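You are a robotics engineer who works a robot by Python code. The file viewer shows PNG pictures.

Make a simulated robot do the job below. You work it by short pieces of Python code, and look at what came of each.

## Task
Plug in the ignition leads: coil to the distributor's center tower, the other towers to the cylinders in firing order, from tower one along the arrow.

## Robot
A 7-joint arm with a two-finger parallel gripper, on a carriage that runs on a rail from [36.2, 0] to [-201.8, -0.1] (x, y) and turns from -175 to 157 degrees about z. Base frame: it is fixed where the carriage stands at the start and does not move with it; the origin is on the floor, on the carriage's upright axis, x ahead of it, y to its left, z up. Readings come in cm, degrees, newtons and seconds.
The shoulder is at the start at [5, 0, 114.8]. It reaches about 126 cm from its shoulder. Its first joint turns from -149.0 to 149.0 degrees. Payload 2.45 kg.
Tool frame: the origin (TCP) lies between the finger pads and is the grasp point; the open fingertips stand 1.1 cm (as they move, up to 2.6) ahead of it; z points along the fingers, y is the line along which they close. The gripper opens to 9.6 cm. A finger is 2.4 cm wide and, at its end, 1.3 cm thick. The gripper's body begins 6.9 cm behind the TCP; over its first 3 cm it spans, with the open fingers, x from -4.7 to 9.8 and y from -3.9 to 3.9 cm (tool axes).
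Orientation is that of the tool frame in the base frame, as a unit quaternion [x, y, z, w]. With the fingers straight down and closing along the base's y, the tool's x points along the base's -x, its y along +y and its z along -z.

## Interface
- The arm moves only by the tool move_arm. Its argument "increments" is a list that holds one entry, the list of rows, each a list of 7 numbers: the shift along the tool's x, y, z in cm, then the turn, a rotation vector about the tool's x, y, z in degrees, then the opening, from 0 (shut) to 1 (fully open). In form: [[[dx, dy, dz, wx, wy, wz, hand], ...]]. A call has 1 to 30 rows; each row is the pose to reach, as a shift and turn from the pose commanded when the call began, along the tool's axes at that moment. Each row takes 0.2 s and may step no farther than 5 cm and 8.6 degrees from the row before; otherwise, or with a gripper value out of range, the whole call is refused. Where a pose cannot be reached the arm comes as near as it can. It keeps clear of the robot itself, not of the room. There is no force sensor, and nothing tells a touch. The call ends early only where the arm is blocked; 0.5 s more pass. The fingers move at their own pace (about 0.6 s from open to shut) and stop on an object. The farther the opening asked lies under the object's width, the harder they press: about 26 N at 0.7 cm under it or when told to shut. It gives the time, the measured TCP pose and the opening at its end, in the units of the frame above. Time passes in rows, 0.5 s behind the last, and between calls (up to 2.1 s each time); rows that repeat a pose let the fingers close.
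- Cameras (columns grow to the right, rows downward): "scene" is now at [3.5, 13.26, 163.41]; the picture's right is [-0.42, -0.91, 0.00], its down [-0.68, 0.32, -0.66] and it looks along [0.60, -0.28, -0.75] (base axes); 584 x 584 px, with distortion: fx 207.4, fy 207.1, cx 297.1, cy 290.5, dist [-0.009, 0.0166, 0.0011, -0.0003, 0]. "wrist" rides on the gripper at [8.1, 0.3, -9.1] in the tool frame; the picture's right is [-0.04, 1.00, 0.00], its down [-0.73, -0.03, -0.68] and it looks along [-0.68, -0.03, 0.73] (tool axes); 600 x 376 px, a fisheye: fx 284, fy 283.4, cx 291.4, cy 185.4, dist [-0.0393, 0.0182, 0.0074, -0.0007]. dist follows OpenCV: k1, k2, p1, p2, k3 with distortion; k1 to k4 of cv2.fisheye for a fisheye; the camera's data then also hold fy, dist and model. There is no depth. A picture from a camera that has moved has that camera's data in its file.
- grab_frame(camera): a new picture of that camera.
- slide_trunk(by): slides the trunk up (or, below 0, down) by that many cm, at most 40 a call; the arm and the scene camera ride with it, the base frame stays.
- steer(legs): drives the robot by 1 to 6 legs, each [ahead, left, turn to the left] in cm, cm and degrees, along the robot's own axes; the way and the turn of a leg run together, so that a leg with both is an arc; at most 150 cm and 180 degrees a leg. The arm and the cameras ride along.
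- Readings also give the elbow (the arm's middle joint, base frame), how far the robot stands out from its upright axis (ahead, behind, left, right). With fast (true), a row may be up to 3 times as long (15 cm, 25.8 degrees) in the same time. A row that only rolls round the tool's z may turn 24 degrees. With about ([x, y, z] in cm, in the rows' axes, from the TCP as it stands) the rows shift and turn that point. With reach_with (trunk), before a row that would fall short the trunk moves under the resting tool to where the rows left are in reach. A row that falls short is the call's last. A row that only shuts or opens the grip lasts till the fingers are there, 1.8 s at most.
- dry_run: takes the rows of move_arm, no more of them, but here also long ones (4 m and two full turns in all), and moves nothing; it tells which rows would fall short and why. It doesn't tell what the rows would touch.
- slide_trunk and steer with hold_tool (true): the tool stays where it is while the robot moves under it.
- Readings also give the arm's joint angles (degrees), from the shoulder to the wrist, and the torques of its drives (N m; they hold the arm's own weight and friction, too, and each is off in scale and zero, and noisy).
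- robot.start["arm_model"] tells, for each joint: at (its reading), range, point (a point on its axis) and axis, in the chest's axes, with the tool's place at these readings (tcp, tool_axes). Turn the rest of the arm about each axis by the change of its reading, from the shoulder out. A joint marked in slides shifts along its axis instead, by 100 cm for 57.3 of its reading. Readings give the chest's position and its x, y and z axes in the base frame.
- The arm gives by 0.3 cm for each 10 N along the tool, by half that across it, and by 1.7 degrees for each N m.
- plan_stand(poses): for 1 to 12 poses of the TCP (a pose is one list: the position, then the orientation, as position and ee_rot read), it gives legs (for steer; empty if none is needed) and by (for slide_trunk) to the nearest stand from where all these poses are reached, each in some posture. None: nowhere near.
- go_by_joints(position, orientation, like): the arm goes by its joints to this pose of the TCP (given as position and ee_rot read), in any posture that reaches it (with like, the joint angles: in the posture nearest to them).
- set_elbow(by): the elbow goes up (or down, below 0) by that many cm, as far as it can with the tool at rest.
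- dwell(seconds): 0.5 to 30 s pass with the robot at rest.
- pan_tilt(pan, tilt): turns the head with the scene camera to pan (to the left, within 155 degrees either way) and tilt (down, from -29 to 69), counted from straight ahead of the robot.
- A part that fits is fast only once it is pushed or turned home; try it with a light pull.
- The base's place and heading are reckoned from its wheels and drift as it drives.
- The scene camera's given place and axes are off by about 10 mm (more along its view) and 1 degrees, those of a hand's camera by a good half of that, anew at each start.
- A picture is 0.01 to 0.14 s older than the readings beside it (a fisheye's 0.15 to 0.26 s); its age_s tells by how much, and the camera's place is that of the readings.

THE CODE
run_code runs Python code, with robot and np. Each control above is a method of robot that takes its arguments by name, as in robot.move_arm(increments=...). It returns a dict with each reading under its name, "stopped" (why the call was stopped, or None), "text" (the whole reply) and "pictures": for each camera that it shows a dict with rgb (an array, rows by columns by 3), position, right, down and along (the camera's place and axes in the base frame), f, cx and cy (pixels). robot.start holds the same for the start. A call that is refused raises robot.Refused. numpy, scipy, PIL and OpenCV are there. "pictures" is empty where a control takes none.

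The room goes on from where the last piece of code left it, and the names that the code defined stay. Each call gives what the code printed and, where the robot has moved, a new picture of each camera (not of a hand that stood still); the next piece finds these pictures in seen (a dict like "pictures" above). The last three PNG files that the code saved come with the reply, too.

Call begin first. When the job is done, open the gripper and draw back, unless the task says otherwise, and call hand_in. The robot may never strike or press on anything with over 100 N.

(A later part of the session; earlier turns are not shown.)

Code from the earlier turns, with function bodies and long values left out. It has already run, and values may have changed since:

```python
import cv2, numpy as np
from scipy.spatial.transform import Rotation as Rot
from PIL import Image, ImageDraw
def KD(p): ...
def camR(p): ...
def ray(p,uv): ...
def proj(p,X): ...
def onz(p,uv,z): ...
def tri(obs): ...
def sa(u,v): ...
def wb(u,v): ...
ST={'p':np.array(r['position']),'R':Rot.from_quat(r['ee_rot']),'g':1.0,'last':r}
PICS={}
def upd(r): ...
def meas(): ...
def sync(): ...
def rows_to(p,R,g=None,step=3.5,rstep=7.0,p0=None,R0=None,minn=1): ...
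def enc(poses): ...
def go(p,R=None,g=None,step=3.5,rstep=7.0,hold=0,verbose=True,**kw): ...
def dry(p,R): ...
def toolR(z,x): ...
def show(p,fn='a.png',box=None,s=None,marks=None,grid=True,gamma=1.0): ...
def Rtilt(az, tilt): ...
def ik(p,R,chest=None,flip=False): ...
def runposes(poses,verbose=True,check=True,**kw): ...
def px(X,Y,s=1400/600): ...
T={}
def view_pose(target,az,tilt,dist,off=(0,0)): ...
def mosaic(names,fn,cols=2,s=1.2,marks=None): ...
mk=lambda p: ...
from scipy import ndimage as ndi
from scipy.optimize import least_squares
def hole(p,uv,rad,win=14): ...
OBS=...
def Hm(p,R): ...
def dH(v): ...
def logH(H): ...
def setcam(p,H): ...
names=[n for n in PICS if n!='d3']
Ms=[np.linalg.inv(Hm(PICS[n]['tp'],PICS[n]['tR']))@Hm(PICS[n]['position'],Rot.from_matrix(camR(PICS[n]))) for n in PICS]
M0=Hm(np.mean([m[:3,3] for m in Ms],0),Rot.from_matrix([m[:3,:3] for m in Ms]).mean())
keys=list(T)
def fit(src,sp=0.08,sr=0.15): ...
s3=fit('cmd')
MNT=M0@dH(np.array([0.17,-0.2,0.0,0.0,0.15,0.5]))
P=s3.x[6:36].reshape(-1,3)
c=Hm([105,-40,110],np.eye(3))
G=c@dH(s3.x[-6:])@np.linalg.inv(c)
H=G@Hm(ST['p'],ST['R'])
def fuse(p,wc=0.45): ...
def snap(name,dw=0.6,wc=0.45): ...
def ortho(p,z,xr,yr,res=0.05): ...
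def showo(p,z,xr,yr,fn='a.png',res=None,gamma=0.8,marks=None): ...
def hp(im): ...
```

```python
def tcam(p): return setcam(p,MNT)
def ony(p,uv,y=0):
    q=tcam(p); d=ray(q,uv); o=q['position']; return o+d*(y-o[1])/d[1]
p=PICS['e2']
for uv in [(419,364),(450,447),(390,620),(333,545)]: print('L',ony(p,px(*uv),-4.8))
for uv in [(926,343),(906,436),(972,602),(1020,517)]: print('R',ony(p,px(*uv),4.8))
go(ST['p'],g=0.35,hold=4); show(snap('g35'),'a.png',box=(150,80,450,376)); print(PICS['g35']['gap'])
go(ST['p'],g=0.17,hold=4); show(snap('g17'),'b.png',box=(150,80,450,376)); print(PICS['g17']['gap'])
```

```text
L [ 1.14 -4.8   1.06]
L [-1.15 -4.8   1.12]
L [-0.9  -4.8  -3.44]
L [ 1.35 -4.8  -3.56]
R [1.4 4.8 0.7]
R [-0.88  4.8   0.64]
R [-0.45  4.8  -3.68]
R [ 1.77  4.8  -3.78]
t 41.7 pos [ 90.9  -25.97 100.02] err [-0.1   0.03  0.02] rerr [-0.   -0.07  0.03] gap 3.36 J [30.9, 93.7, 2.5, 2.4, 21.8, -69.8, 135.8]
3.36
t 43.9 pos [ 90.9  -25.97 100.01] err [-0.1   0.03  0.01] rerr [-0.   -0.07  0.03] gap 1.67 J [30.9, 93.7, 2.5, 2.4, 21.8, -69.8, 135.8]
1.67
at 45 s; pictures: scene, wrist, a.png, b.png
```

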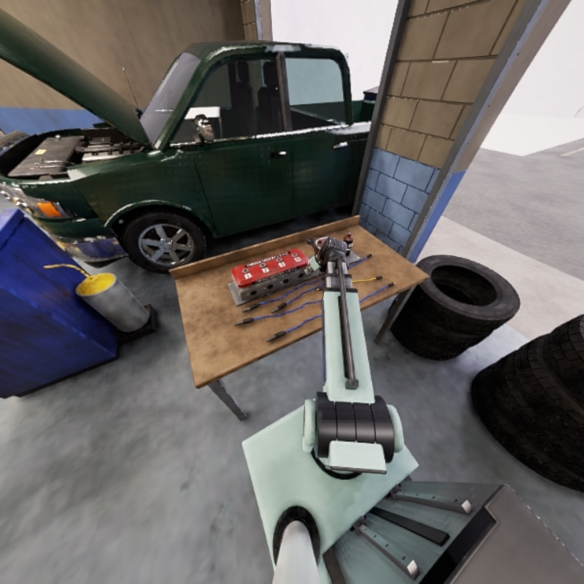

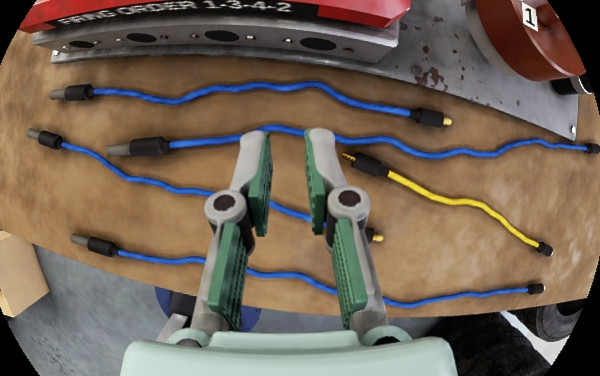

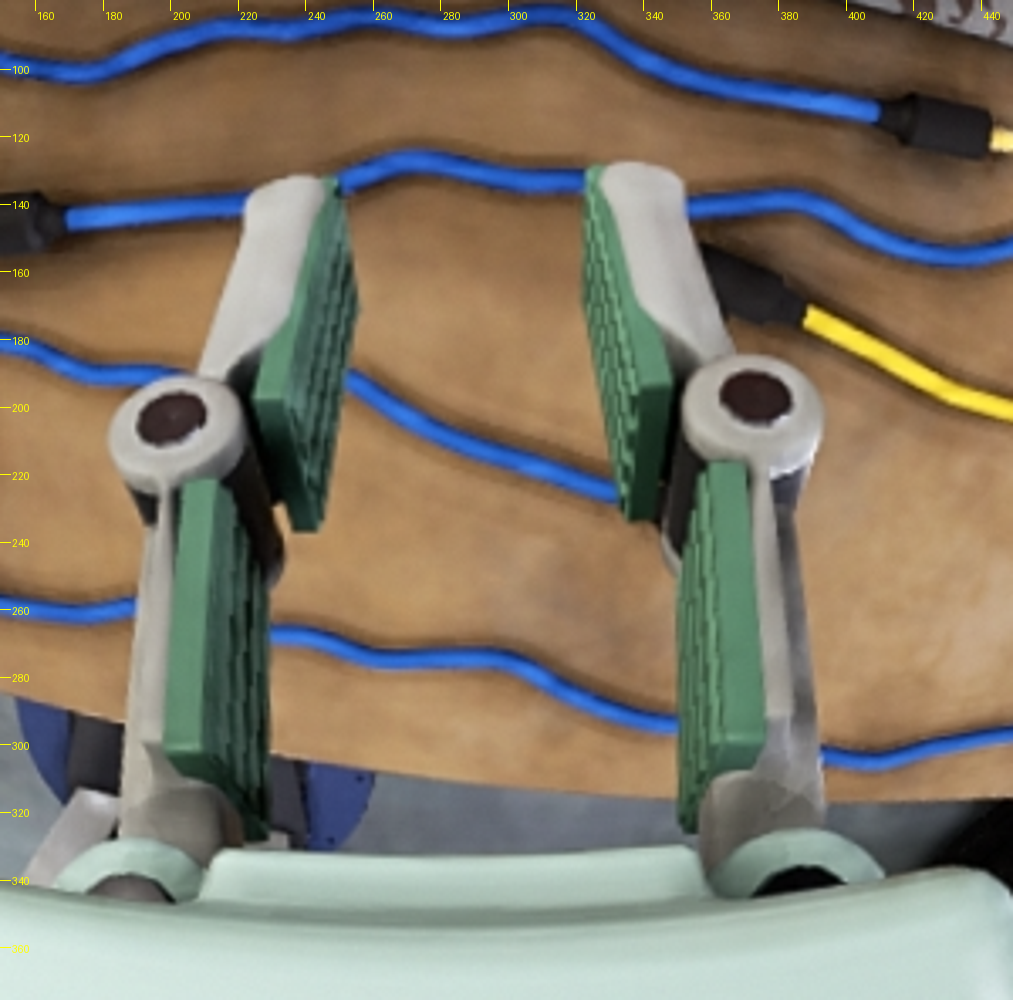

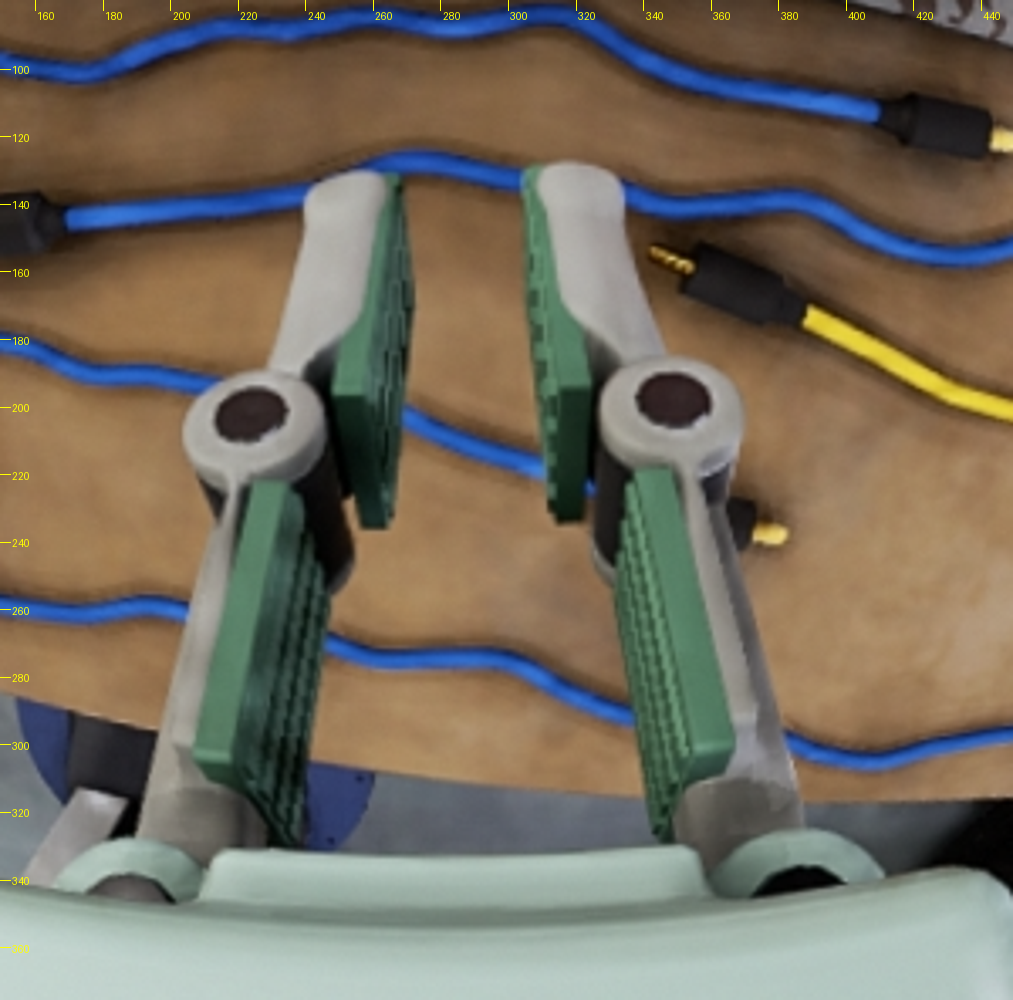

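```python
def zb(X,Y,box=(150,80,450,376)):
    s=min(1400/(box[2]-box[0]),1000/(box[3]-box[1])); return np.array([box[0]+X/s-.5,box[1]+Y/s-.5])
pad=[ # gap, side, corner(x sign, tip/base), uv
(9.61,-1,1,0,px(419,364)),(9.61,-1,-1,0,px(450,447)),(9.61,-1,-1,1,px(390,620)),(9.61,-1,1,1,px(335,545)),
(9.61,1,1,0,px(926,343)),(9.61,1,-1,0,px(906,436)),(9.61,1,-1,1,px(972,602)),(9.61,1,1,1,px(1016,518)),
(3.36,-1,1,0,zb(339,179)),(3.36,-1,-1,0,zb(360,300)),(3.36,-1,-1,1,zb(320,531)),(3.36,-1,1,1,zb(282,400)),
(3.36,1,1,0,zb(587,168)),(3.36,1,-1,0,zb(582,290)),(3.36,1,-1,1,zb(625,520)),(3.36,1,1,1,zb(641,386)),
(1.67,-1,1,0,zb(401,175)),(1.67,-1,-1,0,zb(415,297)),(1.67,-1,-1,1,zb(388,529)),(1.67,-1,1,1,zb(363,395)),
(1.67,1,1,0,zb(524,169)),(1.67,1,-1,0,zb(525,292)),(1.67,1,-1,1,zb(556,523)),(1.67,1,1,1,zb(561,389))]
gi={9.61:0,3.36:1,1.67:2}
def res(x):
    q=setcam(p,MNT@dH(x[:6])); o=[x[:3]/0.25,x[3:6]/0.15]
    for g,s,cx,b,uv in pad:
        o.append((proj(q,[cx*x[6],s*(g/2+x[11]),x[7+gi[g]]-b*x[10]])-uv)/0.5)
    o.append([x[11]/0.03,(x[7]-1.1)/0.1]); return np.concatenate(o)
s=least_squares(res,np.r_[np.zeros(6),1.2,1.1,2.5,2.5,4.6,0]); print(s.x,np.std(s.fun)); print((MNT@dH(s.x[:6]))[:3,3],MNT[:3,3])
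q=setcam(p,MNT@dH(s.x[:6]))
for a,b in [((251,414),(673,400)),((184,430),(744,415)),((305,205),(623,200))]:
    q2=dict(q); F=np.array([1,-1,1.])
    d1=ray(q,zb(*a));d2=ray(q,zb(*b))*F;o1=q['position'];o2=o1*F
    t=np.linalg.lstsq(np.c_[d1,-d2],o2-o1,rcond=None)[0]; print(o1+d1*t[0], o1+d1*(1.2-o1[0])/d1[0], o1+d1*(1.5-o1[0])/d1[0])
```

```text
[-0.12  0.14  0.13  0.65  0.12  0.06  1.11  1.1   2.66  2.68  4.42  0.11] 2.4593556625488033
[ 7.93  0.42 -8.77] [ 8.12  0.54 -8.77]
[ 1.27 -2.11 -2.11] [ 1.2  -2.14 -2.04] [ 1.5  -2.03 -2.34]
[ 1.23 -2.82 -2.27] [ 1.2  -2.83 -2.24] [ 1.5  -2.69 -2.53]
[ 1.14 -2.11  1.94] [ 1.2  -2.09  1.84] [ 1.5  -1.98  1.37]
at 45 s; pictures: none, as the robot has not moved
```

```python
def hv(az): return np.array([np.cos(np.radians(az)),np.sin(np.radians(az)),0])
UP=np.array([0,0,1.])
# boot profiles: (s, r); s measured from the body's front face, + toward tip
SM=[(1.5,0.25),(1.35,0.37),(0,0.37),(0,0.85),(-3.0,0.85),(-3.0,0.6),(-4.2,0.42)]
LG=[(4.0,0.55),(3.8,0.65),(0,0.65),(0,1.0),(-4.0,1.0),(-4.0,0.62),(-5.2,0.42)]
def rings(F,b,prof,n=28):
    b=np.array(b,float)/np.linalg.norm(b); u=np.cross(b,[0.3,0.5,0.8]);u/=np.linalg.norm(u);v=np.cross(b,u)
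    t=np.linspace(0,2*np.pi,n,endpoint=False)
    return [np.array(F)+b*s+r*(np.outer(np.cos(t),u)+np.outer(np.sin(t),v)) for s,r in prof]
def bootmarks(p,F,b,prof):
    rs=rings(F,b,prof); return proj(p,np.vstack([rs[i] for i in (0,3,4,6)]))
def boxat(uv,w=60,h=45):
    x=int(np.clip(uv[0],w,600-w));y=int(np.clip(uv[1],h,376-h)); return (x-w,y-h,x+w,y+h)
p=PICS['e0']
tip=onz(p,px(824,604),83.1); neck=onz(p,px(719,568),83.1); print(tip,neck,np.linalg.norm(tip-neck))
b=(tip-neck)/np.linalg.norm(tip-neck); baz=np.degrees(np.arctan2(b[1],b[0])); print(baz)
F=tip-1.5*b
def grasp_pose(F,b,sgrip,tilt,depth=None):
    # tool pose with the pad centre line crossing the boot axis at s=sgrip, 'depth' ahead of the TCP; tool leans 'tilt' from the perpendicular toward the tip
    b=b/np.linalg.norm(b); n=-UP-b*(-UP@b); n/=np.linalg.norm(n); t=np.radians(tilt)
    R=toolR(n*np.cos(t)+b*np.sin(t),-b)
    return F+b*sgrip-R.apply([0,0,depth]),R
gp,gR=grasp_pose(F,b,-1.8,10,2.1); print(gp,ik(gp,gR))
go([88,-50,103],Rtilt(35,20),g=0.38)
go(gp+UP*6,gR)
p=snap('y0'); show(p,'a.png',box=boxat(proj(p,F),90,60),marks=bootmarks(p,F,b,SM),gamma=0.7)
```

```text
[ 82.58 -70.06  83.1 ] [ 83.8  -64.83  83.1 ] 5.370585525492509
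-103.1054480762944
[ 83.41 -66.49  85.17] (array([ 50.8,  84.3,  10.2,  10.2,  -8.1, -78.2,  53.6]), True)
t 46.6 pos [ 87.91 -49.89 102.97] err [-0.09  0.11 -0.03] rerr [ 0.08 -0.4   0.11] gap 3.65 J [47.9, 96.6, 7.9, 7.8, 20.2, -93.8, 98.8]
t 48.8 pos [ 83.4  -66.43  91.18] err [-0.01  0.06  0.01] rerr [ 0.01 -0.18 -0.17] gap 3.65 J [50.8, 88.4, 10.0, 10.0, -7.9, -82.2, 53.1]
at 49 s; pictures: scene, wrist, a.png
```

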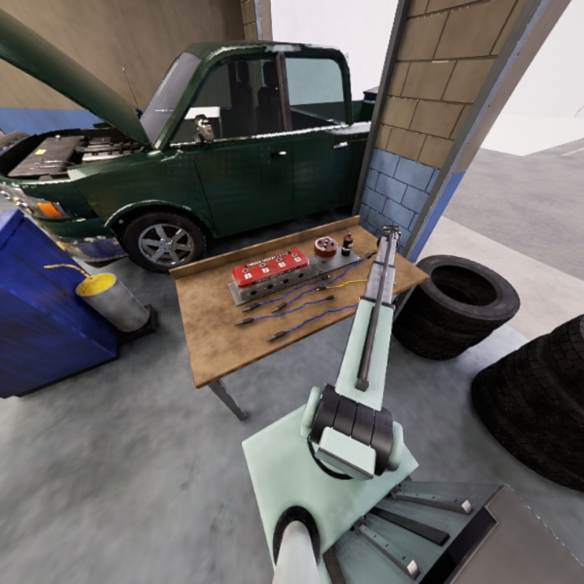

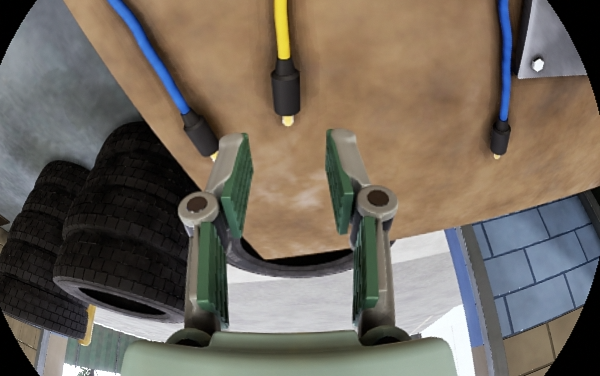

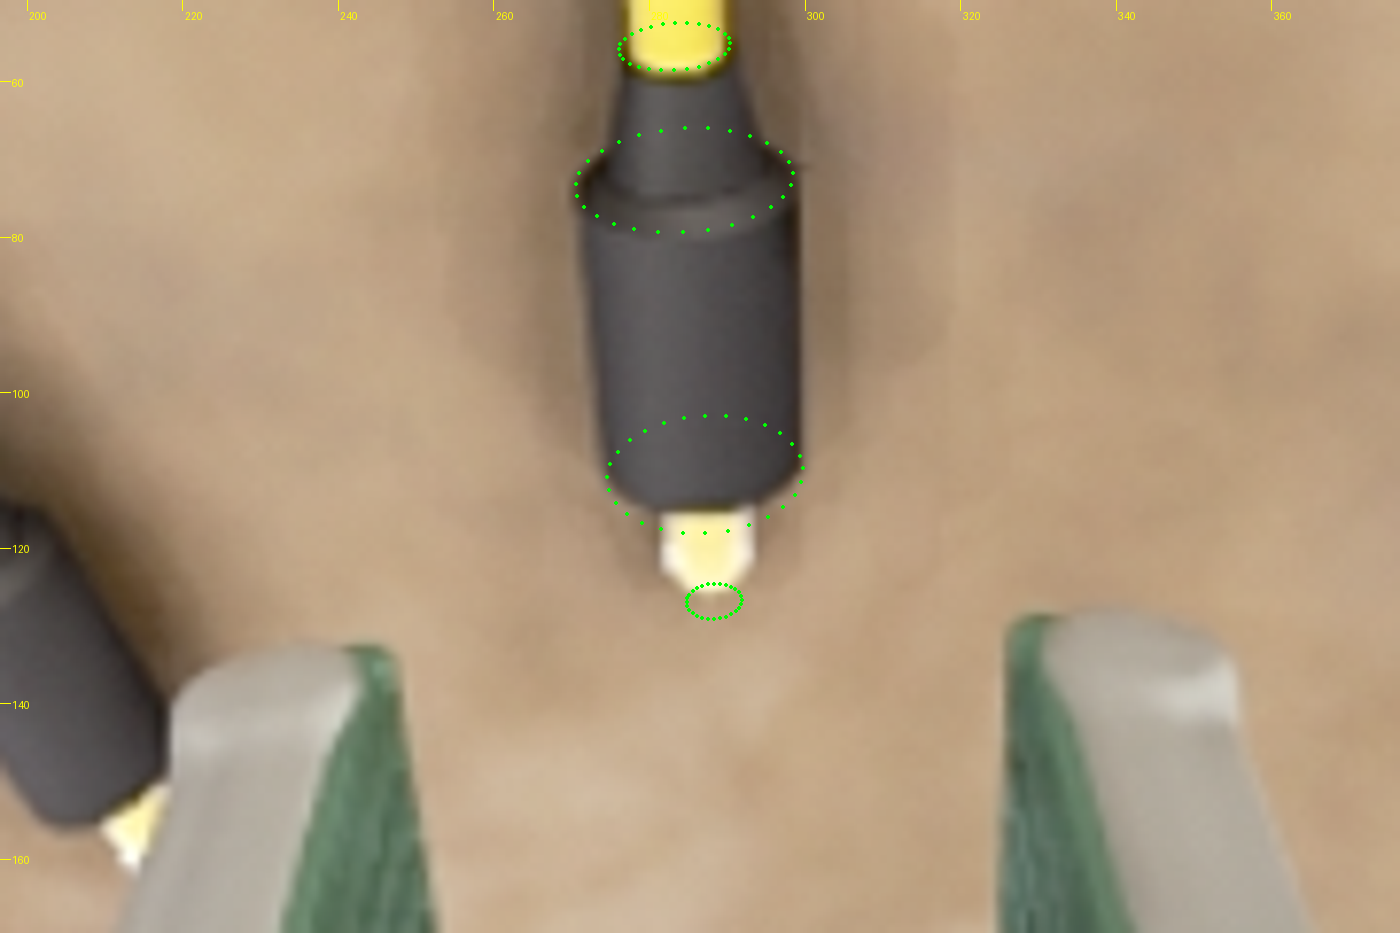

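```python
Fm=F-1.5*b
pp,R=view_pose(Fm,baz+90+15,40,18,off=(0,12)); print(pp,ik(pp,R))
go(ST['p']+UP*2,g=1.0)
go(pp,R); p=snap('y1'); show(p,'a.png',box=boxat(proj(p,Fm),70,40),marks=bootmarks(p,F,b,SM),gamma=0.7)
pp,R=view_pose(Fm,baz+90+15,75,19,off=(0,20)); print(pp,ik(pp,R), pp-21.66*R.apply([0,0,1]), pp+R.apply([-4.7,0,-6.9]))
```

```text
[ 80.09 -67.48  88.69] (array([ 64. ,  82.9,   8.6,   8.6,  38.9, -69.2, 104.4]), True)
t 50.4 pos [ 83.31 -66.5   93.18] err [-0.1  -0.01  0.01] rerr [ 0.01 -0.2  -0.33] gap 9.58 J [50.7, 89.8, 10.0, 10.0, -7.9, -83.6, 53.0]
t 53.7 pos [ 80.06 -67.61  88.61] err [-0.03 -0.13 -0.08] rerr [-0.16  0.01 -0.12] gap 9.58 J [63.9, 82.8, 8.7, 8.6, 38.9, -68.7, 104.3]
[ 74.99 -67.68  84.6 ] (array([ 72.8,  71.1,   8.5,   8.5,  80.1, -71.1,  74.8]), True) [ 54.08 -68.37  90.21] [ 67.12 -67.94  81.85]
at 54 s; pictures: scene, wrist, a.png
```

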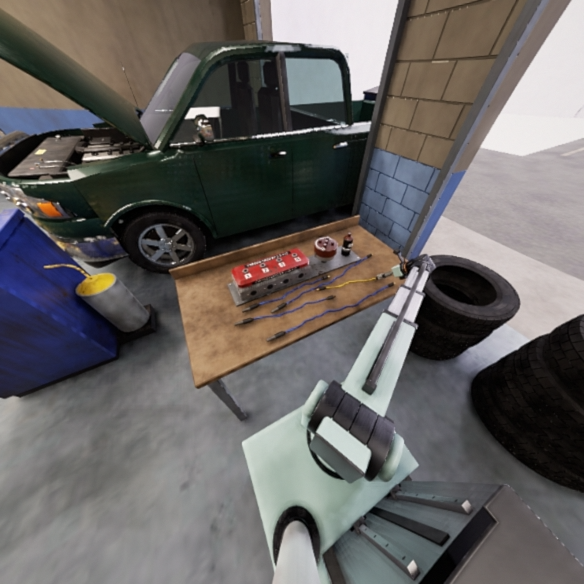

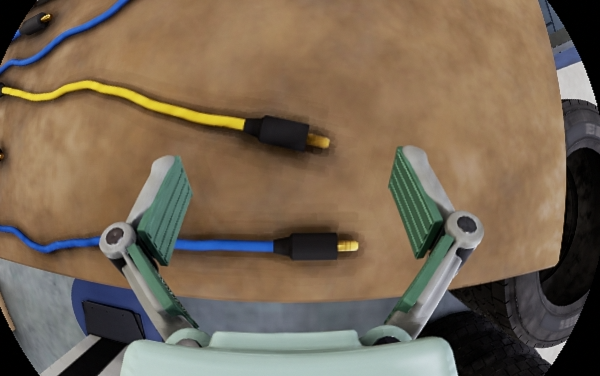

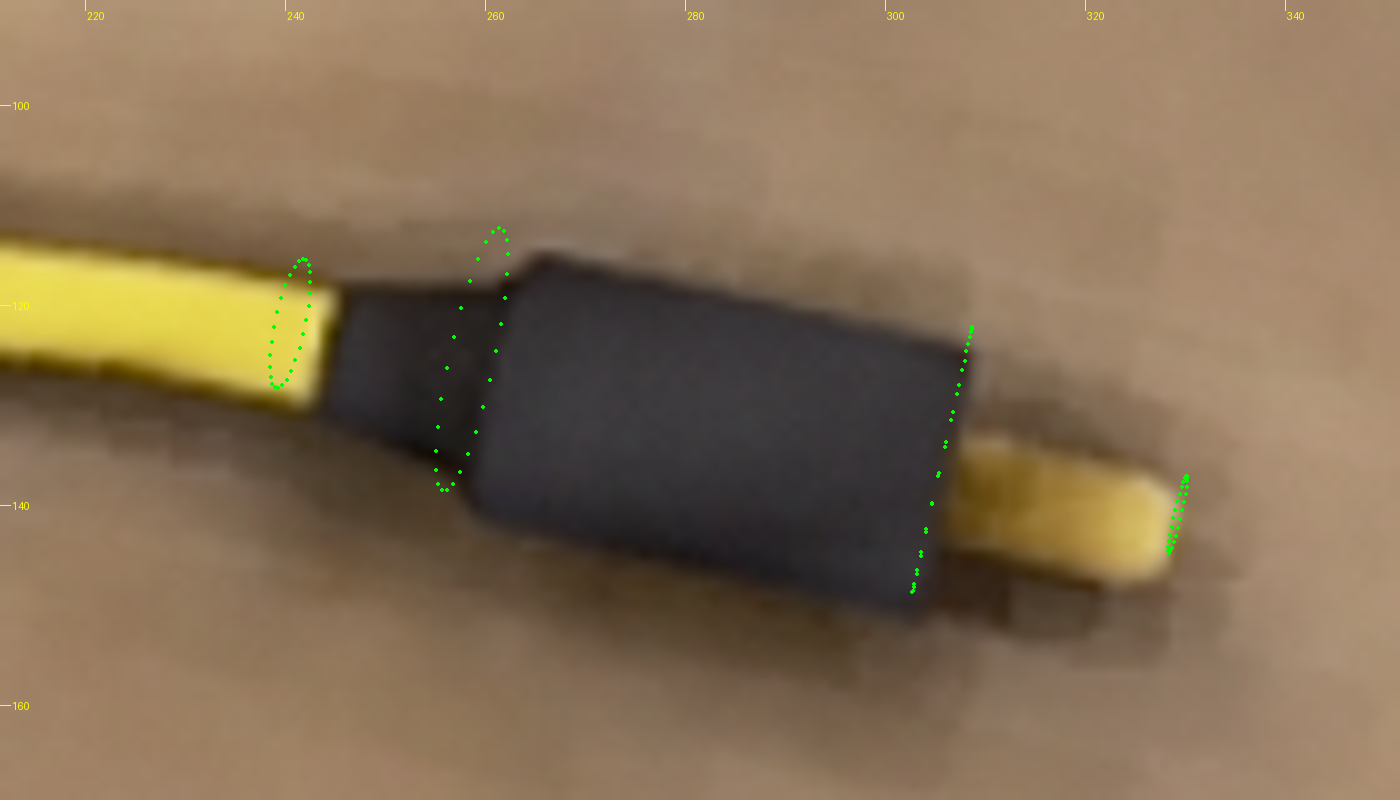

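```python
SM=[(1.4,0.18),(1.2,0.36),(0,0.36),(0,0.85),(-2.8,0.85),(-3.0,0.6),(-4.0,0.40)]
LG=[(4.0,0.5),(3.8,0.65),(0,0.65),(0,1.0),(-3.8,1.0),(-4.0,0.68),(-5.0,0.40)]
def frame(b):
    b=np.array(b,float)/np.linalg.norm(b); u=np.cross(b,[0.3,0.5,0.8]);u/=np.linalg.norm(u); return np.c_[u,np.cross(b,u),b]
def fingermask(p,up=1):
    m=np.zeros((376*up,600*up),np.uint8); q=tcam(p); g=p['gap']; zt=np.interp(g,[0,3.5,6,9.6],[2.65,2.65,2.3,1.1])
    for s in(-1,1):
        pts=np.array([[x,s*y,z] for x in(-1.2,1.2) for y in(g/2+.0,g/2+1.35) for z in (zt,zt-4.6)])
        cv2.fillConvexPoly(m,cv2.convexHull(((proj(q,pts)+.5)*up).astype(np.int32)),1)
        pts=np.array([[x,s*y,z] for x in(-1.3,1.3) for y,z in((g/2+.3,zt-4),(g/2+2.1,zt-4),(1.2,-7),(3.3,-7))])
        cv2.fillConvexPoly(m,cv2.convexHull(((proj(q,pts)+.5)*up).astype(np.int32)),1)
    m[330*up:]=1
    return m
def contour(p,F,b,prof):
    B=frame(b); up=6; t=np.linspace(0,2*np.pi,72,endpoint=False); c=np.c_[np.cos(t),np.sin(t),0*t]
    L=[c*r+[0,0,s] for s,r in prof]; U=[proj(p,F+l@B.T) for l in L]
    A=np.vstack(U); o=np.floor(A.min(0))-6; sz=((A.max(0)+6-o)*up).astype(int); m=np.zeros((sz[1],sz[0]),np.uint8)
    for i in range(len(U)-1): cv2.fillConvexPoly(m,cv2.convexHull(np.round((np.vstack(U[i:i+2])-o)*up).astype(np.int32)),1)
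    D=ndi.distance_transform_edt(m)-ndi.distance_transform_edt(1-m); Ds=ndi.gaussian_filter(D,3); gy,gx=np.gradient(Ds)
    C=[]
    for i in range(len(L)-1):
        n=max(1,int(abs(prof[i][0]-prof[i+1][0])/0.1))
        for k in range(n): C.append(L[i]+(L[i+1]-L[i])*k/n)
    C=np.vstack(C); uv=proj(p,F+C@B.T); ij=((uv-o)*up)[:,::-1].T
    d=ndi.map_coordinates(D,ij,order=1); idx=np.where(d<1.6)[0]; idx=idx[np.argsort(d[idx])]
    keep=[]
    for i in idx:
        if not keep or np.min(np.linalg.norm(uv[keep]-uv[i],axis=1))>1.2: keep.append(i)
    N=-np.c_[ndi.map_coordinates(gx,ij[:,keep],order=1),ndi.map_coordinates(gy,ij[:,keep],order=1)]; N/=np.linalg.norm(N,axis=1)[:,None]+1e-9
    return C[keep],uv[keep],N
def edgefit(ps,F,b,prof,prior=None,srch=(5,3,2,2),usemask=True,smin=-9,verbose=True):
    F=np.array(F,float); b=np.array(b,float)/np.linalg.norm(b)
    for w in srch:
        B=frame(b); data=[]
        for p in ps:
            C,uv,N=contour(p,F,b,prof); im=np.sqrt(p['rgb'].astype(float)/255)
            ok=(uv[:,0]>3)&(uv[:,0]<596)&(uv[:,1]>3)&(uv[:,1]<372)&(C[:,2]>smin)
            if usemask:
                fm=fingermask(p); q=np.clip(np.round(uv-N*1.0).astype(int),0,[599,375]); ok&=fm[q[:,1],q[:,0]]==0
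            C,uv,N=C[ok],uv[ok],N[ok]; ts=np.arange(-w-.5,w+.51,.125); S=uv[:,None]+N[:,None]*ts[None,:,None]
            V=np.stack([ndi.map_coordinates(im[...,c],[S[...,1],S[...,0]],order=3) for c in range(3)],-1)
            G=np.linalg.norm(V[:,8:]-V[:,:-8],axis=2); tt=ts[4:-4]; k=np.argmax(G*np.exp(-.5*(tt/(w*1.2))**2),1); g=G[np.arange(len(k)),k]
            k=np.array([max(0,a-4)+np.argmax(G[i,max(0,a-4):a+5]) for i,a in enumerate(k)])
            data.append((p,C,uv+N*tt[k][:,None],N,np.clip((g-0.02)/0.08,0,1)))
        def pose(x): 
            R=Rot.from_rotvec(B[:,:2]@x[3:5]).as_matrix()@B; return F+x[:3],R
        def res(x):
            f,R=pose(x); o=[np.sum((proj(p,f+C@R.T)-E)*N,1)*wt/0.5 for p,C,E,N,wt in data]
            if prior: o.append(np.atleast_1d(prior(f,R[:,2]))*3)
            return np.concatenate(o)
        s=least_squares(res,np.zeros(5),loss='soft_l1'); F,R=pose(s.x); b=R[:,2]
    if verbose: print('fit F',F,'b',np.round(b,3).tolist(),'medres px',round(np.median(np.abs(s.fun))*.5,2),'n',len(s.fun))
    return F,b
def showfit(p,F,b,prof,fn='a.png',w=75,h=55,extra=None,gamma=0.7,s=None):
    C,uv,N=contour(p,F,b,prof); m=uv if extra is None else np.vstack([uv,extra])
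    return show(p,fn,box=boxat(uv.mean(0),w,h),marks=m,gamma=gamma,s=s)
F1,b1=edgefit([PICS['y0'],PICS['y1']],F,b,SM)
F2,b2=edgefit([PICS['y0'],PICS['y1'],PICS['e0']],F1,b1,SM)
F3,b3=edgefit([PICS['y0']],F1,b1,SM)
showfit(PICS['y0'],F1,b1,SM,'a.png',s=6);showfit(PICS['y1'],F1,b1,SM,'b.png',s=6)
```

```text
fit F [ 82.83 -68.64  82.78] b [-0.242, -0.969, 0.039] medres px 0.52 n 204
fit F [ 82.82 -68.62  82.87] b [-0.236, -0.972, -0.022] medres px 0.73 n 260
fit F [ 83.   -68.24  83.37] b [-0.239, -0.971, -0.029] medres px 0.2 n 94
at 54 s; pictures: a.png, b.png
```

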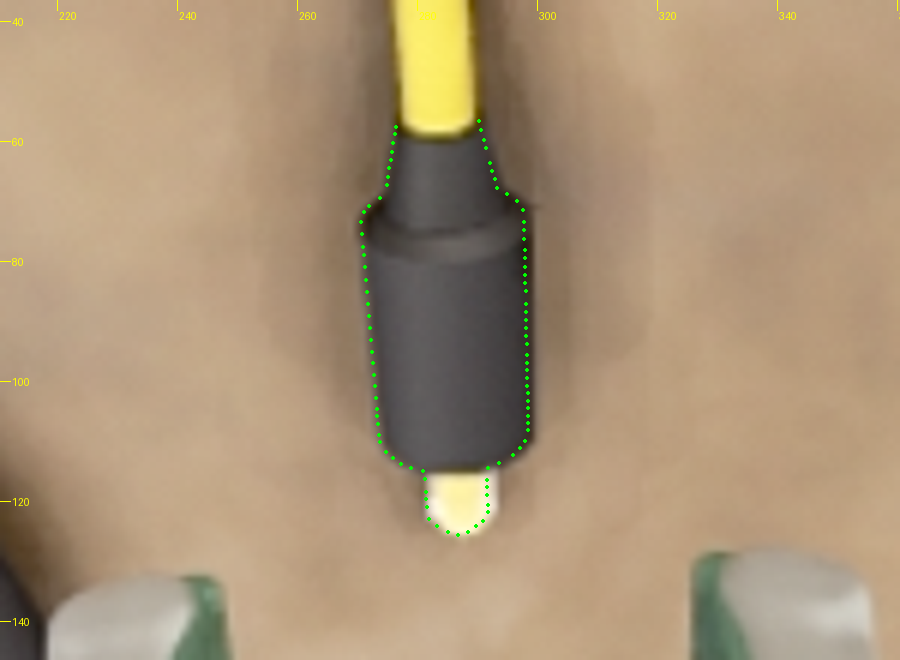

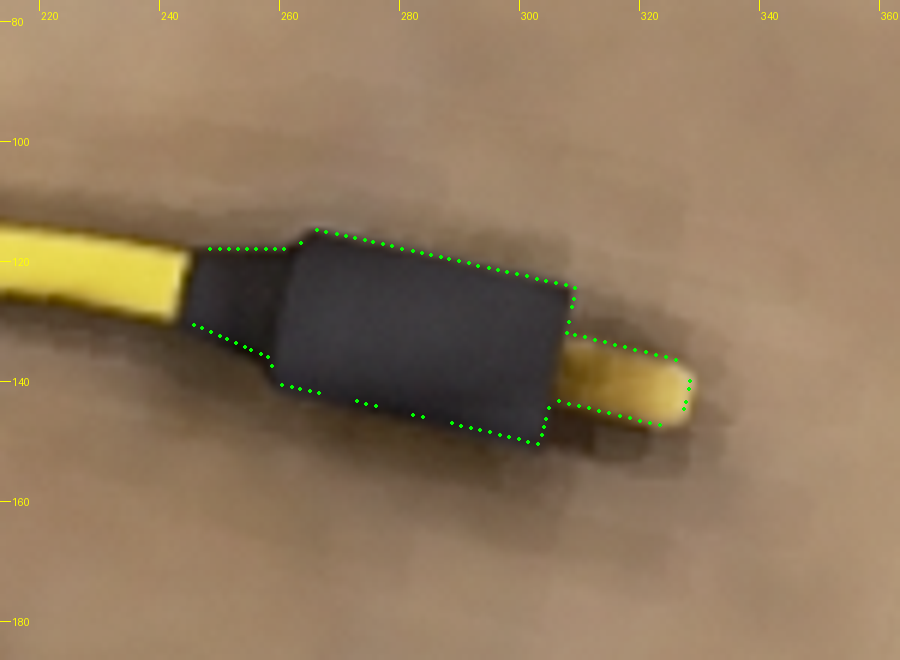

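```python
F=np.array([82.88,-68.58,82.95]); b=np.array([-0.238,-0.971,0]); b/=np.linalg.norm(b)
gp,gR=grasp_pose(F,b,-1.8,10,2.0); print(gp)
go(gp+UP*6,gR,g=0.38); go(gp+UP*0.8,step=1.5)
def tq(): return np.array(ST['last']['joint torques'])
for dz in [0.5,0.3,0.15,0,-0.1]:
    go(gp+UP*dz,verbose=False,hold=1); print(dz,meas()[0]-ST['p'],tq())
p=snap('y2'); showfit(p,F,b,SM,'a.png')
```

```text
[ 83.39 -66.49  84.92]
t 57.4 pos [ 83.45 -66.54  90.92] err [ 0.06 -0.05  0.  ] rerr [-0.15 -0.08 -0.41] gap 3.69 J [50.6, 88.2, 10.1, 10.1, -8.2, -82.1, 54.1]
t 58.6 pos [ 83.39 -66.44  85.61] err [-0.    0.05 -0.11] rerr [-0.22  0.01 -0.41] gap 3.69 J [50.6, 84.5, 10.2, 10.1, -8.3, -78.5, 54.6]
0.5 [-0.05 -0.11 -0.14] [-1.19 27.91 -4.01 -2.62  0.02  0.26 -0.07]
0.3 [ 0.04 -0.01 -0.22] [-0.57 27.91 -4.66 -2.82 -0.04  0.26 -0.01]
0.15 [-0.01 -0.02 -0.23] [-0.77 28.2  -4.42 -3.02 -0.05  0.23 -0.02]
0 [-0.03 -0.03 -0.14] [-1.11 27.62 -4.37 -3.18 -0.06  0.17 -0.11]
-0.1 [-0.02 -0.14 -0.13] [-0.72 28.16 -4.14 -3.15 -0.03  0.17 -0.01]
at 62 s; pictures: scene, wrist, a.png
```

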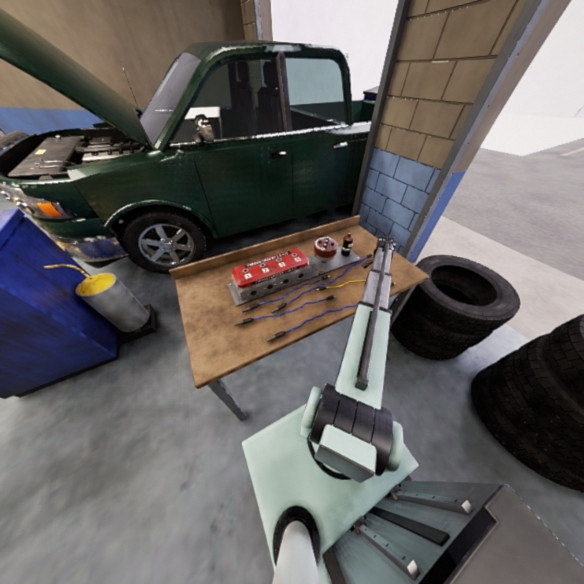

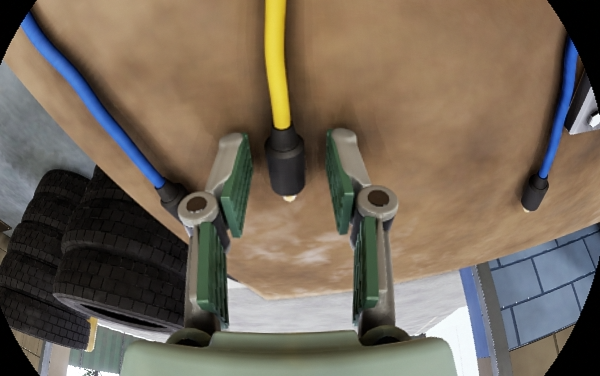

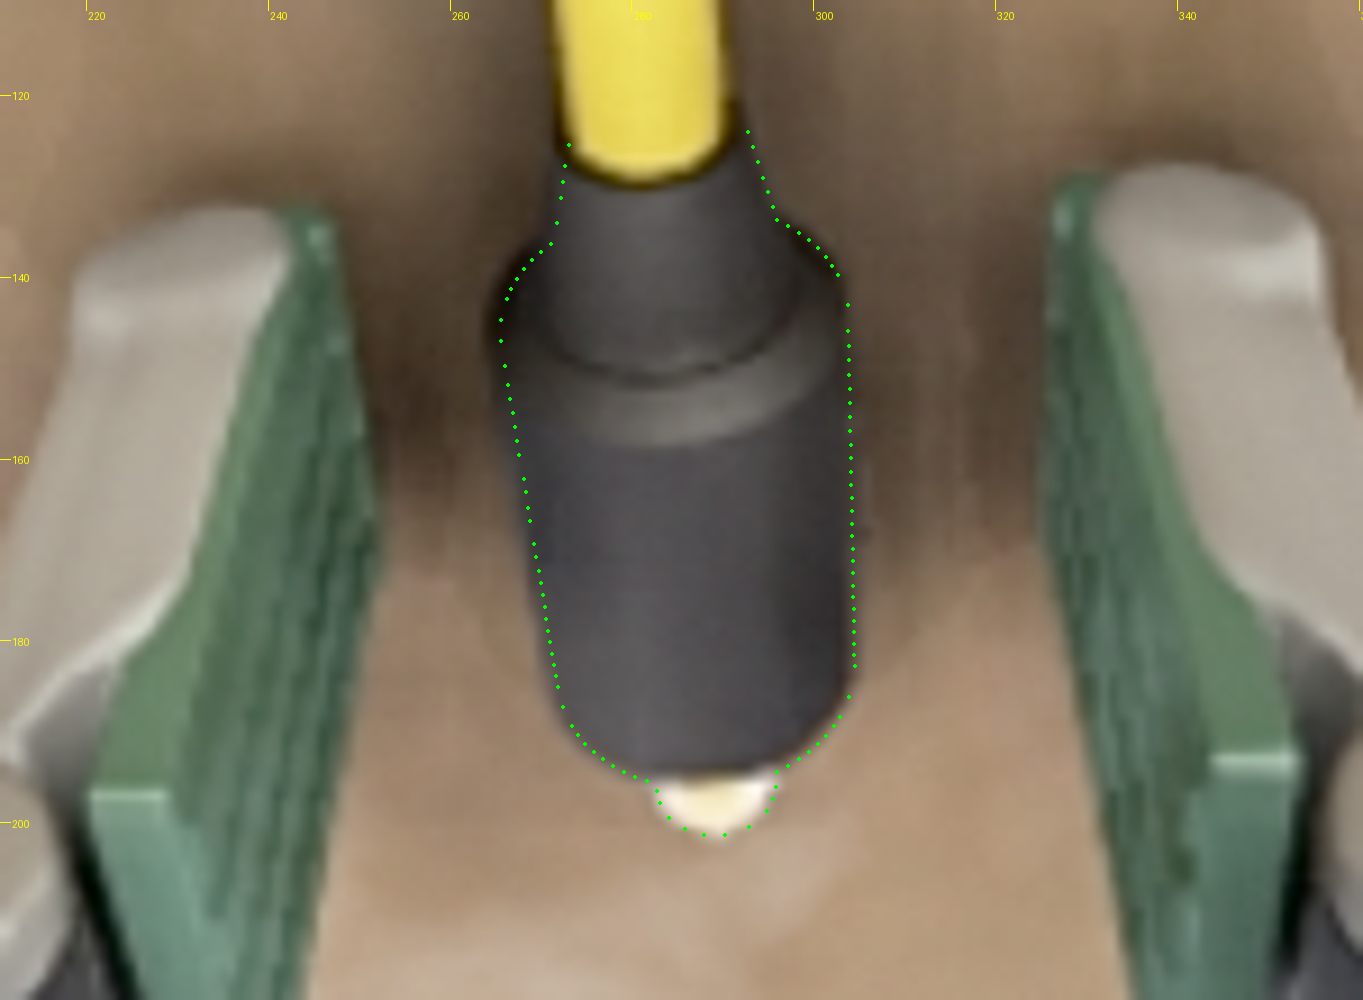

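```python
Fa,ba=edgefit([PICS['y0'],PICS['y1'],PICS['y2']],F,b,SM)
Fb,bb=edgefit([PICS['y2']],F,b,SM)
Fc,bc=edgefit([PICS['y2'],PICS['y0']],F,b,SM)
for dz in [-0.2,-0.3]:
    go(gp+UP*dz,verbose=False,hold=1); print(dz,meas()[0]-ST['p'],tq())
    if tq()[1]<26.5: break
```

```text
fit F [ 82.83 -68.62  82.88] b [-0.241, -0.97, 0.03] medres px 0.51 n 308
fit F [ 82.94 -68.25  83.16] b [-0.244, -0.969, -0.042] medres px 0.21 n 122
fit F [ 82.93 -68.34  83.12] b [-0.242, -0.97, -0.026] medres px 0.43 n 209
-0.2 [-0.02 -0.14 -0.06] [-0.92 26.52 -4.3  -3.05  0.06 -0.07 -0.08]
-0.3 [-0.02 -0.14  0.04] [-0.37 24.64 -4.73 -3.31  0.21 -0.12 -0.01]
at 63 s; pictures: scene, wrist
```

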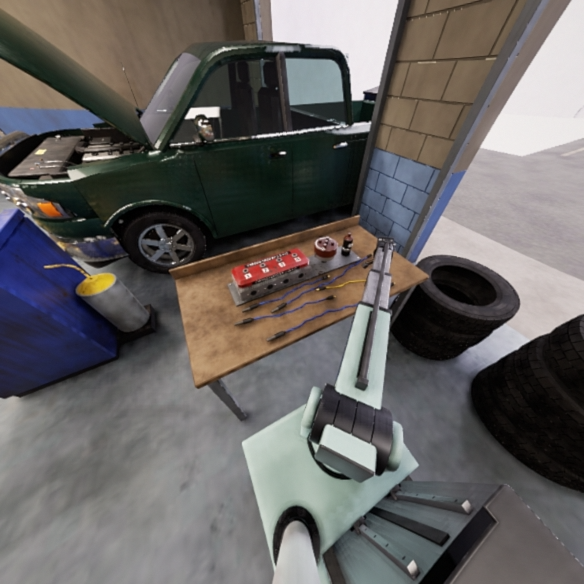

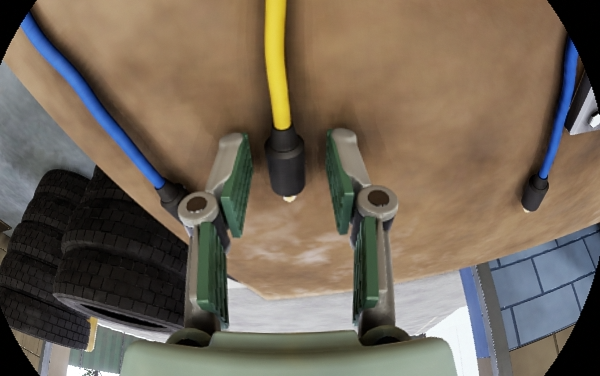

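```python
ty=gR.apply([0,1,0])
go(gp+UP*3.2,step=1.5); snap('y3')
go(gp+UP*3.2+ty*7); snap('y4')
go(gp+UP*3.2-ty*7); snap('y5')
go(gp+UP*3.2+b*5); snap('y6')
go(gp+UP*3.2-b*7); snap('y7')
go(gp+UP*3.2)
mosaic(['y4','y5','y6','y7'],'a.png',marks=lambda p:contour(p,Fa,ba,SM)[1][::3])
```

```text
t 64.3 pos [ 83.43 -66.48  87.84] err [ 0.04  0.01 -0.28] rerr [-0.24 -0.14 -0.33] gap 3.69 J [50.7, 86.1, 10.1, 10.1, -8.2, -80.0, 54.4]
t 65.8 pos [ 90.19 -68.09  88.02] err [ 0.    0.07 -0.1 ] rerr [-0.22  0.02 -0.25] gap 3.69 J [47.8, 86.4, 11.7, 11.7, -8.6, -80.9, 57.1]
t 67.9 pos [ 76.43 -64.96  88.03] err [-0.16 -0.13 -0.09] rerr [-0.15 -0.07 -0.25] gap 3.69 J [53.9, 85.8, 8.5, 8.5, -7.8, -79.3, 51.1]
t 69.5 pos [ 82.13 -71.26  88.03] err [-0.07  0.09 -0.09] rerr [ 0.03  0.07 -0.26] gap 3.69 J [53.4, 86.2, 11.0, 11.0, -7.9, -79.9, 51.6]
t 71.6 pos [ 84.99 -59.68  87.95] err [-0.07  0.02 -0.17] rerr [-0.13  0.09 -0.26] gap 3.69 J [46.5, 85.9, 9.0, 8.9, -8.7, -80.4, 58.6]
t 73.1 pos [ 83.48 -66.63  87.96] err [ 0.09 -0.14 -0.16] rerr [-0.06  0.   -0.25] gap 3.69 J [50.7, 86.1, 10.1, 10.1, -8.1, -80.2, 54.3]
at 73 s; pictures: scene, wrist, a.png
```

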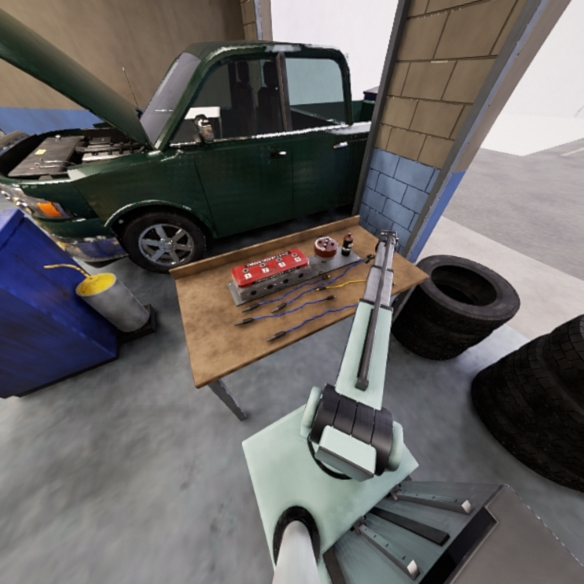

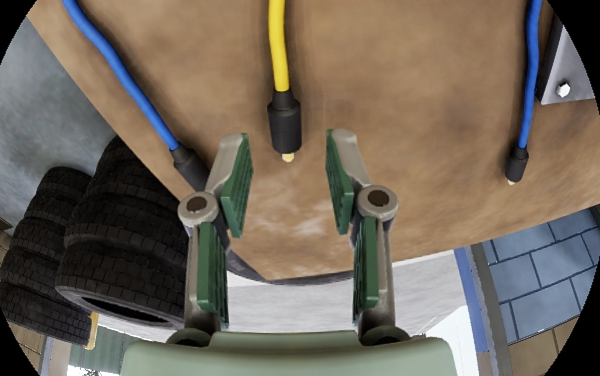

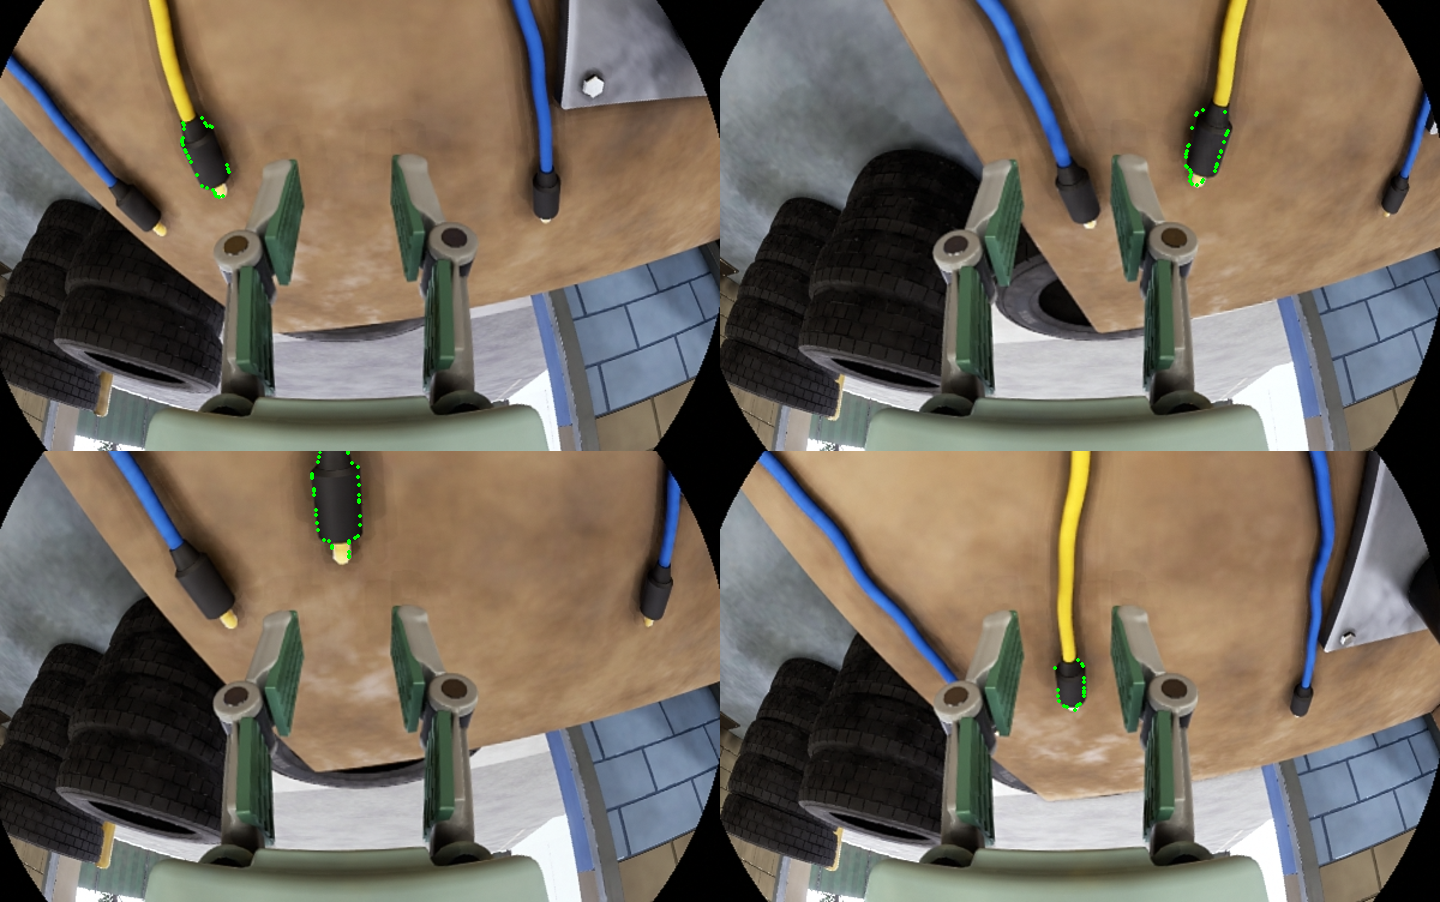

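```python
b0=np.array([-0.242,-0.97,0.0]); b0/=np.linalg.norm(b0)
L=[]
for n in ['y0','y2','y3','y4','y5','y6','y7','y1','e0']:
    p=PICS[n]; f,bb=edgefit([p],[82.9,-68.45,83.0],b0,SM,prior=lambda f,b:(b-b0)/0.01,verbose=False)
    f2,bb2=edgefit([p],f,b0,SM,verbose=False,srch=(2,2))
    c=f-1.2*bb; L.append((p,proj(p,c),c)); print(n,f,np.linalg.norm(c-p['position']).round(2),'free',f2,bb2.round(3).tolist())
for sel in (L[:7],L[2:5],L):
    X,e=tri([(p,uv) for p,uv,c in sel]); print(X+1.2*b0,e,[round(np.linalg.norm(X-p['position'])/np.linalg.norm(c-p['position']),3) for p,uv,c in L])
```

```text
y0 [ 82.98 -68.3   83.29] 18.24 free [ 83.   -68.25  83.36] [-0.238, -0.971, -0.029]
y2 [ 82.91 -68.34  83.11] 13.5 free [ 82.93 -68.25  83.16] [-0.245, -0.969, -0.041]
y3 [ 82.95 -68.23  83.32] 15.63 free [ 82.96 -68.21  83.35] [-0.237, -0.971, -0.028]
y4 [ 83.1  -68.37  83.24] 17.45 free [ 83.12 -68.35  83.26] [-0.246, -0.969, -0.016]
y5 [ 82.85 -68.39  83.25] 17.07 free [ 82.83 -68.32  83.31] [-0.221, -0.975, -0.022]
y6 [ 82.94 -68.43  83.38] 13.04 free [ 82.94 -68.43  83.38] [-0.233, -0.972, -0.021]
y7 [ 82.97 -68.27  83.15] 20.99 free [ 83.07 -67.9   83.32] [-0.247, -0.966, -0.077]
y1 [ 82.72 -68.62  83.4 ] 17.35 free [ 82.74 -68.62  83.32] [-0.23, -0.973, -0.027]
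e0 [ 82.92 -68.52  83.49] 30.66 free [ 82.93 -68.52  83.49] [-0.239, -0.971, -0.005]
[ 82.88 -68.56  82.97] [array([-0.3,  0.7]), array([0.7, 0.6]), array([0.7, 0.3]), array([ 0., -0.]), array([-0.7, -1.1]), array([-0. , -0.9]), array([-0.2,  0.3])] [np.float64(1.023), np.float64(1.019), np.float64(1.031), np.float64(1.023), np.float64(1.018), np.float64(1.034), np.float64(1.017), np.float64(1.026), np.float64(1.016)]
[ 82.89 -68.53  83.02] [array([0.7, 0.6]), array([-0.3,  0.3]), array([-0.3, -0.8])] [np.float64(1.02), np.float64(1.016), np.float64(1.027), np.float64(1.02), np.float64(1.016), np.float64(1.029), np.float64(1.015), np.float64(1.023), np.float64(1.015)]
[ 82.85 -68.59  82.94] [array([-0.7,  0.9]), array([0.3, 0.7]), array([0.3, 0.5]), array([0. , 0.1]), array([-1.4, -1. ]), array([-0.5, -0.4]), array([-0.5,  0.3]), array([-0.1, -1.1]), array([-0.1, -1.1])] [np.float64(1.026), np.float64(1.023), np.float64(1.034), np.float64(1.026), np.float64(1.021), np.float64(1.037), np.float64(1.02), np.float64(1.028), np.float64(1.018)]
at 73 s; pictures: none, as the robot has not moved
```

```python
SM=[(s*1.023,r*1.023) for s,r in SM]
def adapt(k=0.35):
    mp,mR=meas(); ST['p']=ST['p']+k*(mp-ST['p']); ST['R']=Rot.from_rotvec(k*(mR*ST['R'].inv()).as_rotvec())*ST['R']
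ST['p']=ST['p']+[-0.02,-0.03,-0.14]; ST['R']=Rot.from_rotvec(np.radians([-0.12,0,-0.28]))*ST['R']
F=np.array([82.88,-68.56,82.95]); gp,gR=grasp_pose(F,b0,-1.7,10,1.85); print(gp)
go(gp+UP*1,gR); go(gp,hold=1); print(tq())
go(gp,g=0.0,hold=4); print(tq())
def inhand(p,Ft,bt,prof,sy=0.15,sb=None):
    q=tcam(p); bt0=np.array(bt)
    pr=(lambda f,b:np.r_[f[1]/sy,b[1]/0.05]) if sb is None else (lambda f,b:np.r_[f[1]/sy,(b-bt0)/sb])
    f,b=edgefit([q],Ft,bt,prof,prior=pr,verbose=False)
    print('in hand F',f,'b',b.round(3).tolist(),'beta',round(np.degrees(np.arctan2(b[0],b[2])),1),'tip',f+b*prof[0][0]); return f,b
Ft=gR.inv().apply(F-gp); bt=gR.inv().apply(b0); print(Ft,bt)
p=snap('y8'); Ft,bt=inhand(p,Ft,bt,SM); showfit(tcam(p),Ft,bt,SM,'a.png',s=6)
go(gp+UP*6,step=1.5)
p=snap('y9'); Ft,bt=inhand(p,Ft,bt,SM); showfit(tcam(p),Ft,bt,SM,'b.png',s=6)
```

```text
[ 83.37 -66.6   84.77]
t 73.9 pos [ 83.32 -66.52  85.74] err [-0.05  0.08 -0.03] rerr [-0.31 -0.06 -0.17] gap 3.69 J [50.7, 84.5, 10.2, 10.2, -8.3, -78.5, 54.6]
t 74.5 pos [ 83.3  -66.63  84.67] err [-0.07 -0.03 -0.1 ] rerr [-0.22  0.01 -0.18] gap 3.69 J [50.7, 83.9, 10.2, 10.2, -8.3, -77.9, 54.7]
[-1.27 27.5  -4.73 -3.63 -0.02  0.22 -0.16]
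t 76.3 pos [ 83.29 -66.62  84.72] err [-0.08 -0.02 -0.05] rerr [ 0.18 -0.09  0.24] gap 1.77 J [50.8, 83.9, 10.2, 10.2, -7.9, -78.0, 54.2]
[-1.61 27.75 -4.07 -2.77  0.12  0.2  -0.1 ]
[-1.67 -0.    2.15] [-0.98  0.    0.17]
in hand F [-0.13  0.14  0.77] b [-0.855, -0.016, 0.518] beta -58.8 tip [-1.35  0.12  1.51]
t 78.2 pos [ 83.37 -66.54  90.85] err [0.   0.06 0.08] rerr [ 0.09 -0.16  0.24] gap 1.77 J [50.8, 88.1, 10.1, 10.1, -7.8, -82.1, 53.6]
in hand F [-1.78  0.08  2.25] b [-0.983, -0.001, 0.182] beta -79.5 tip [-3.19  0.08  2.51]
at 79 s; pictures: scene, wrist, a.png, b.png
```

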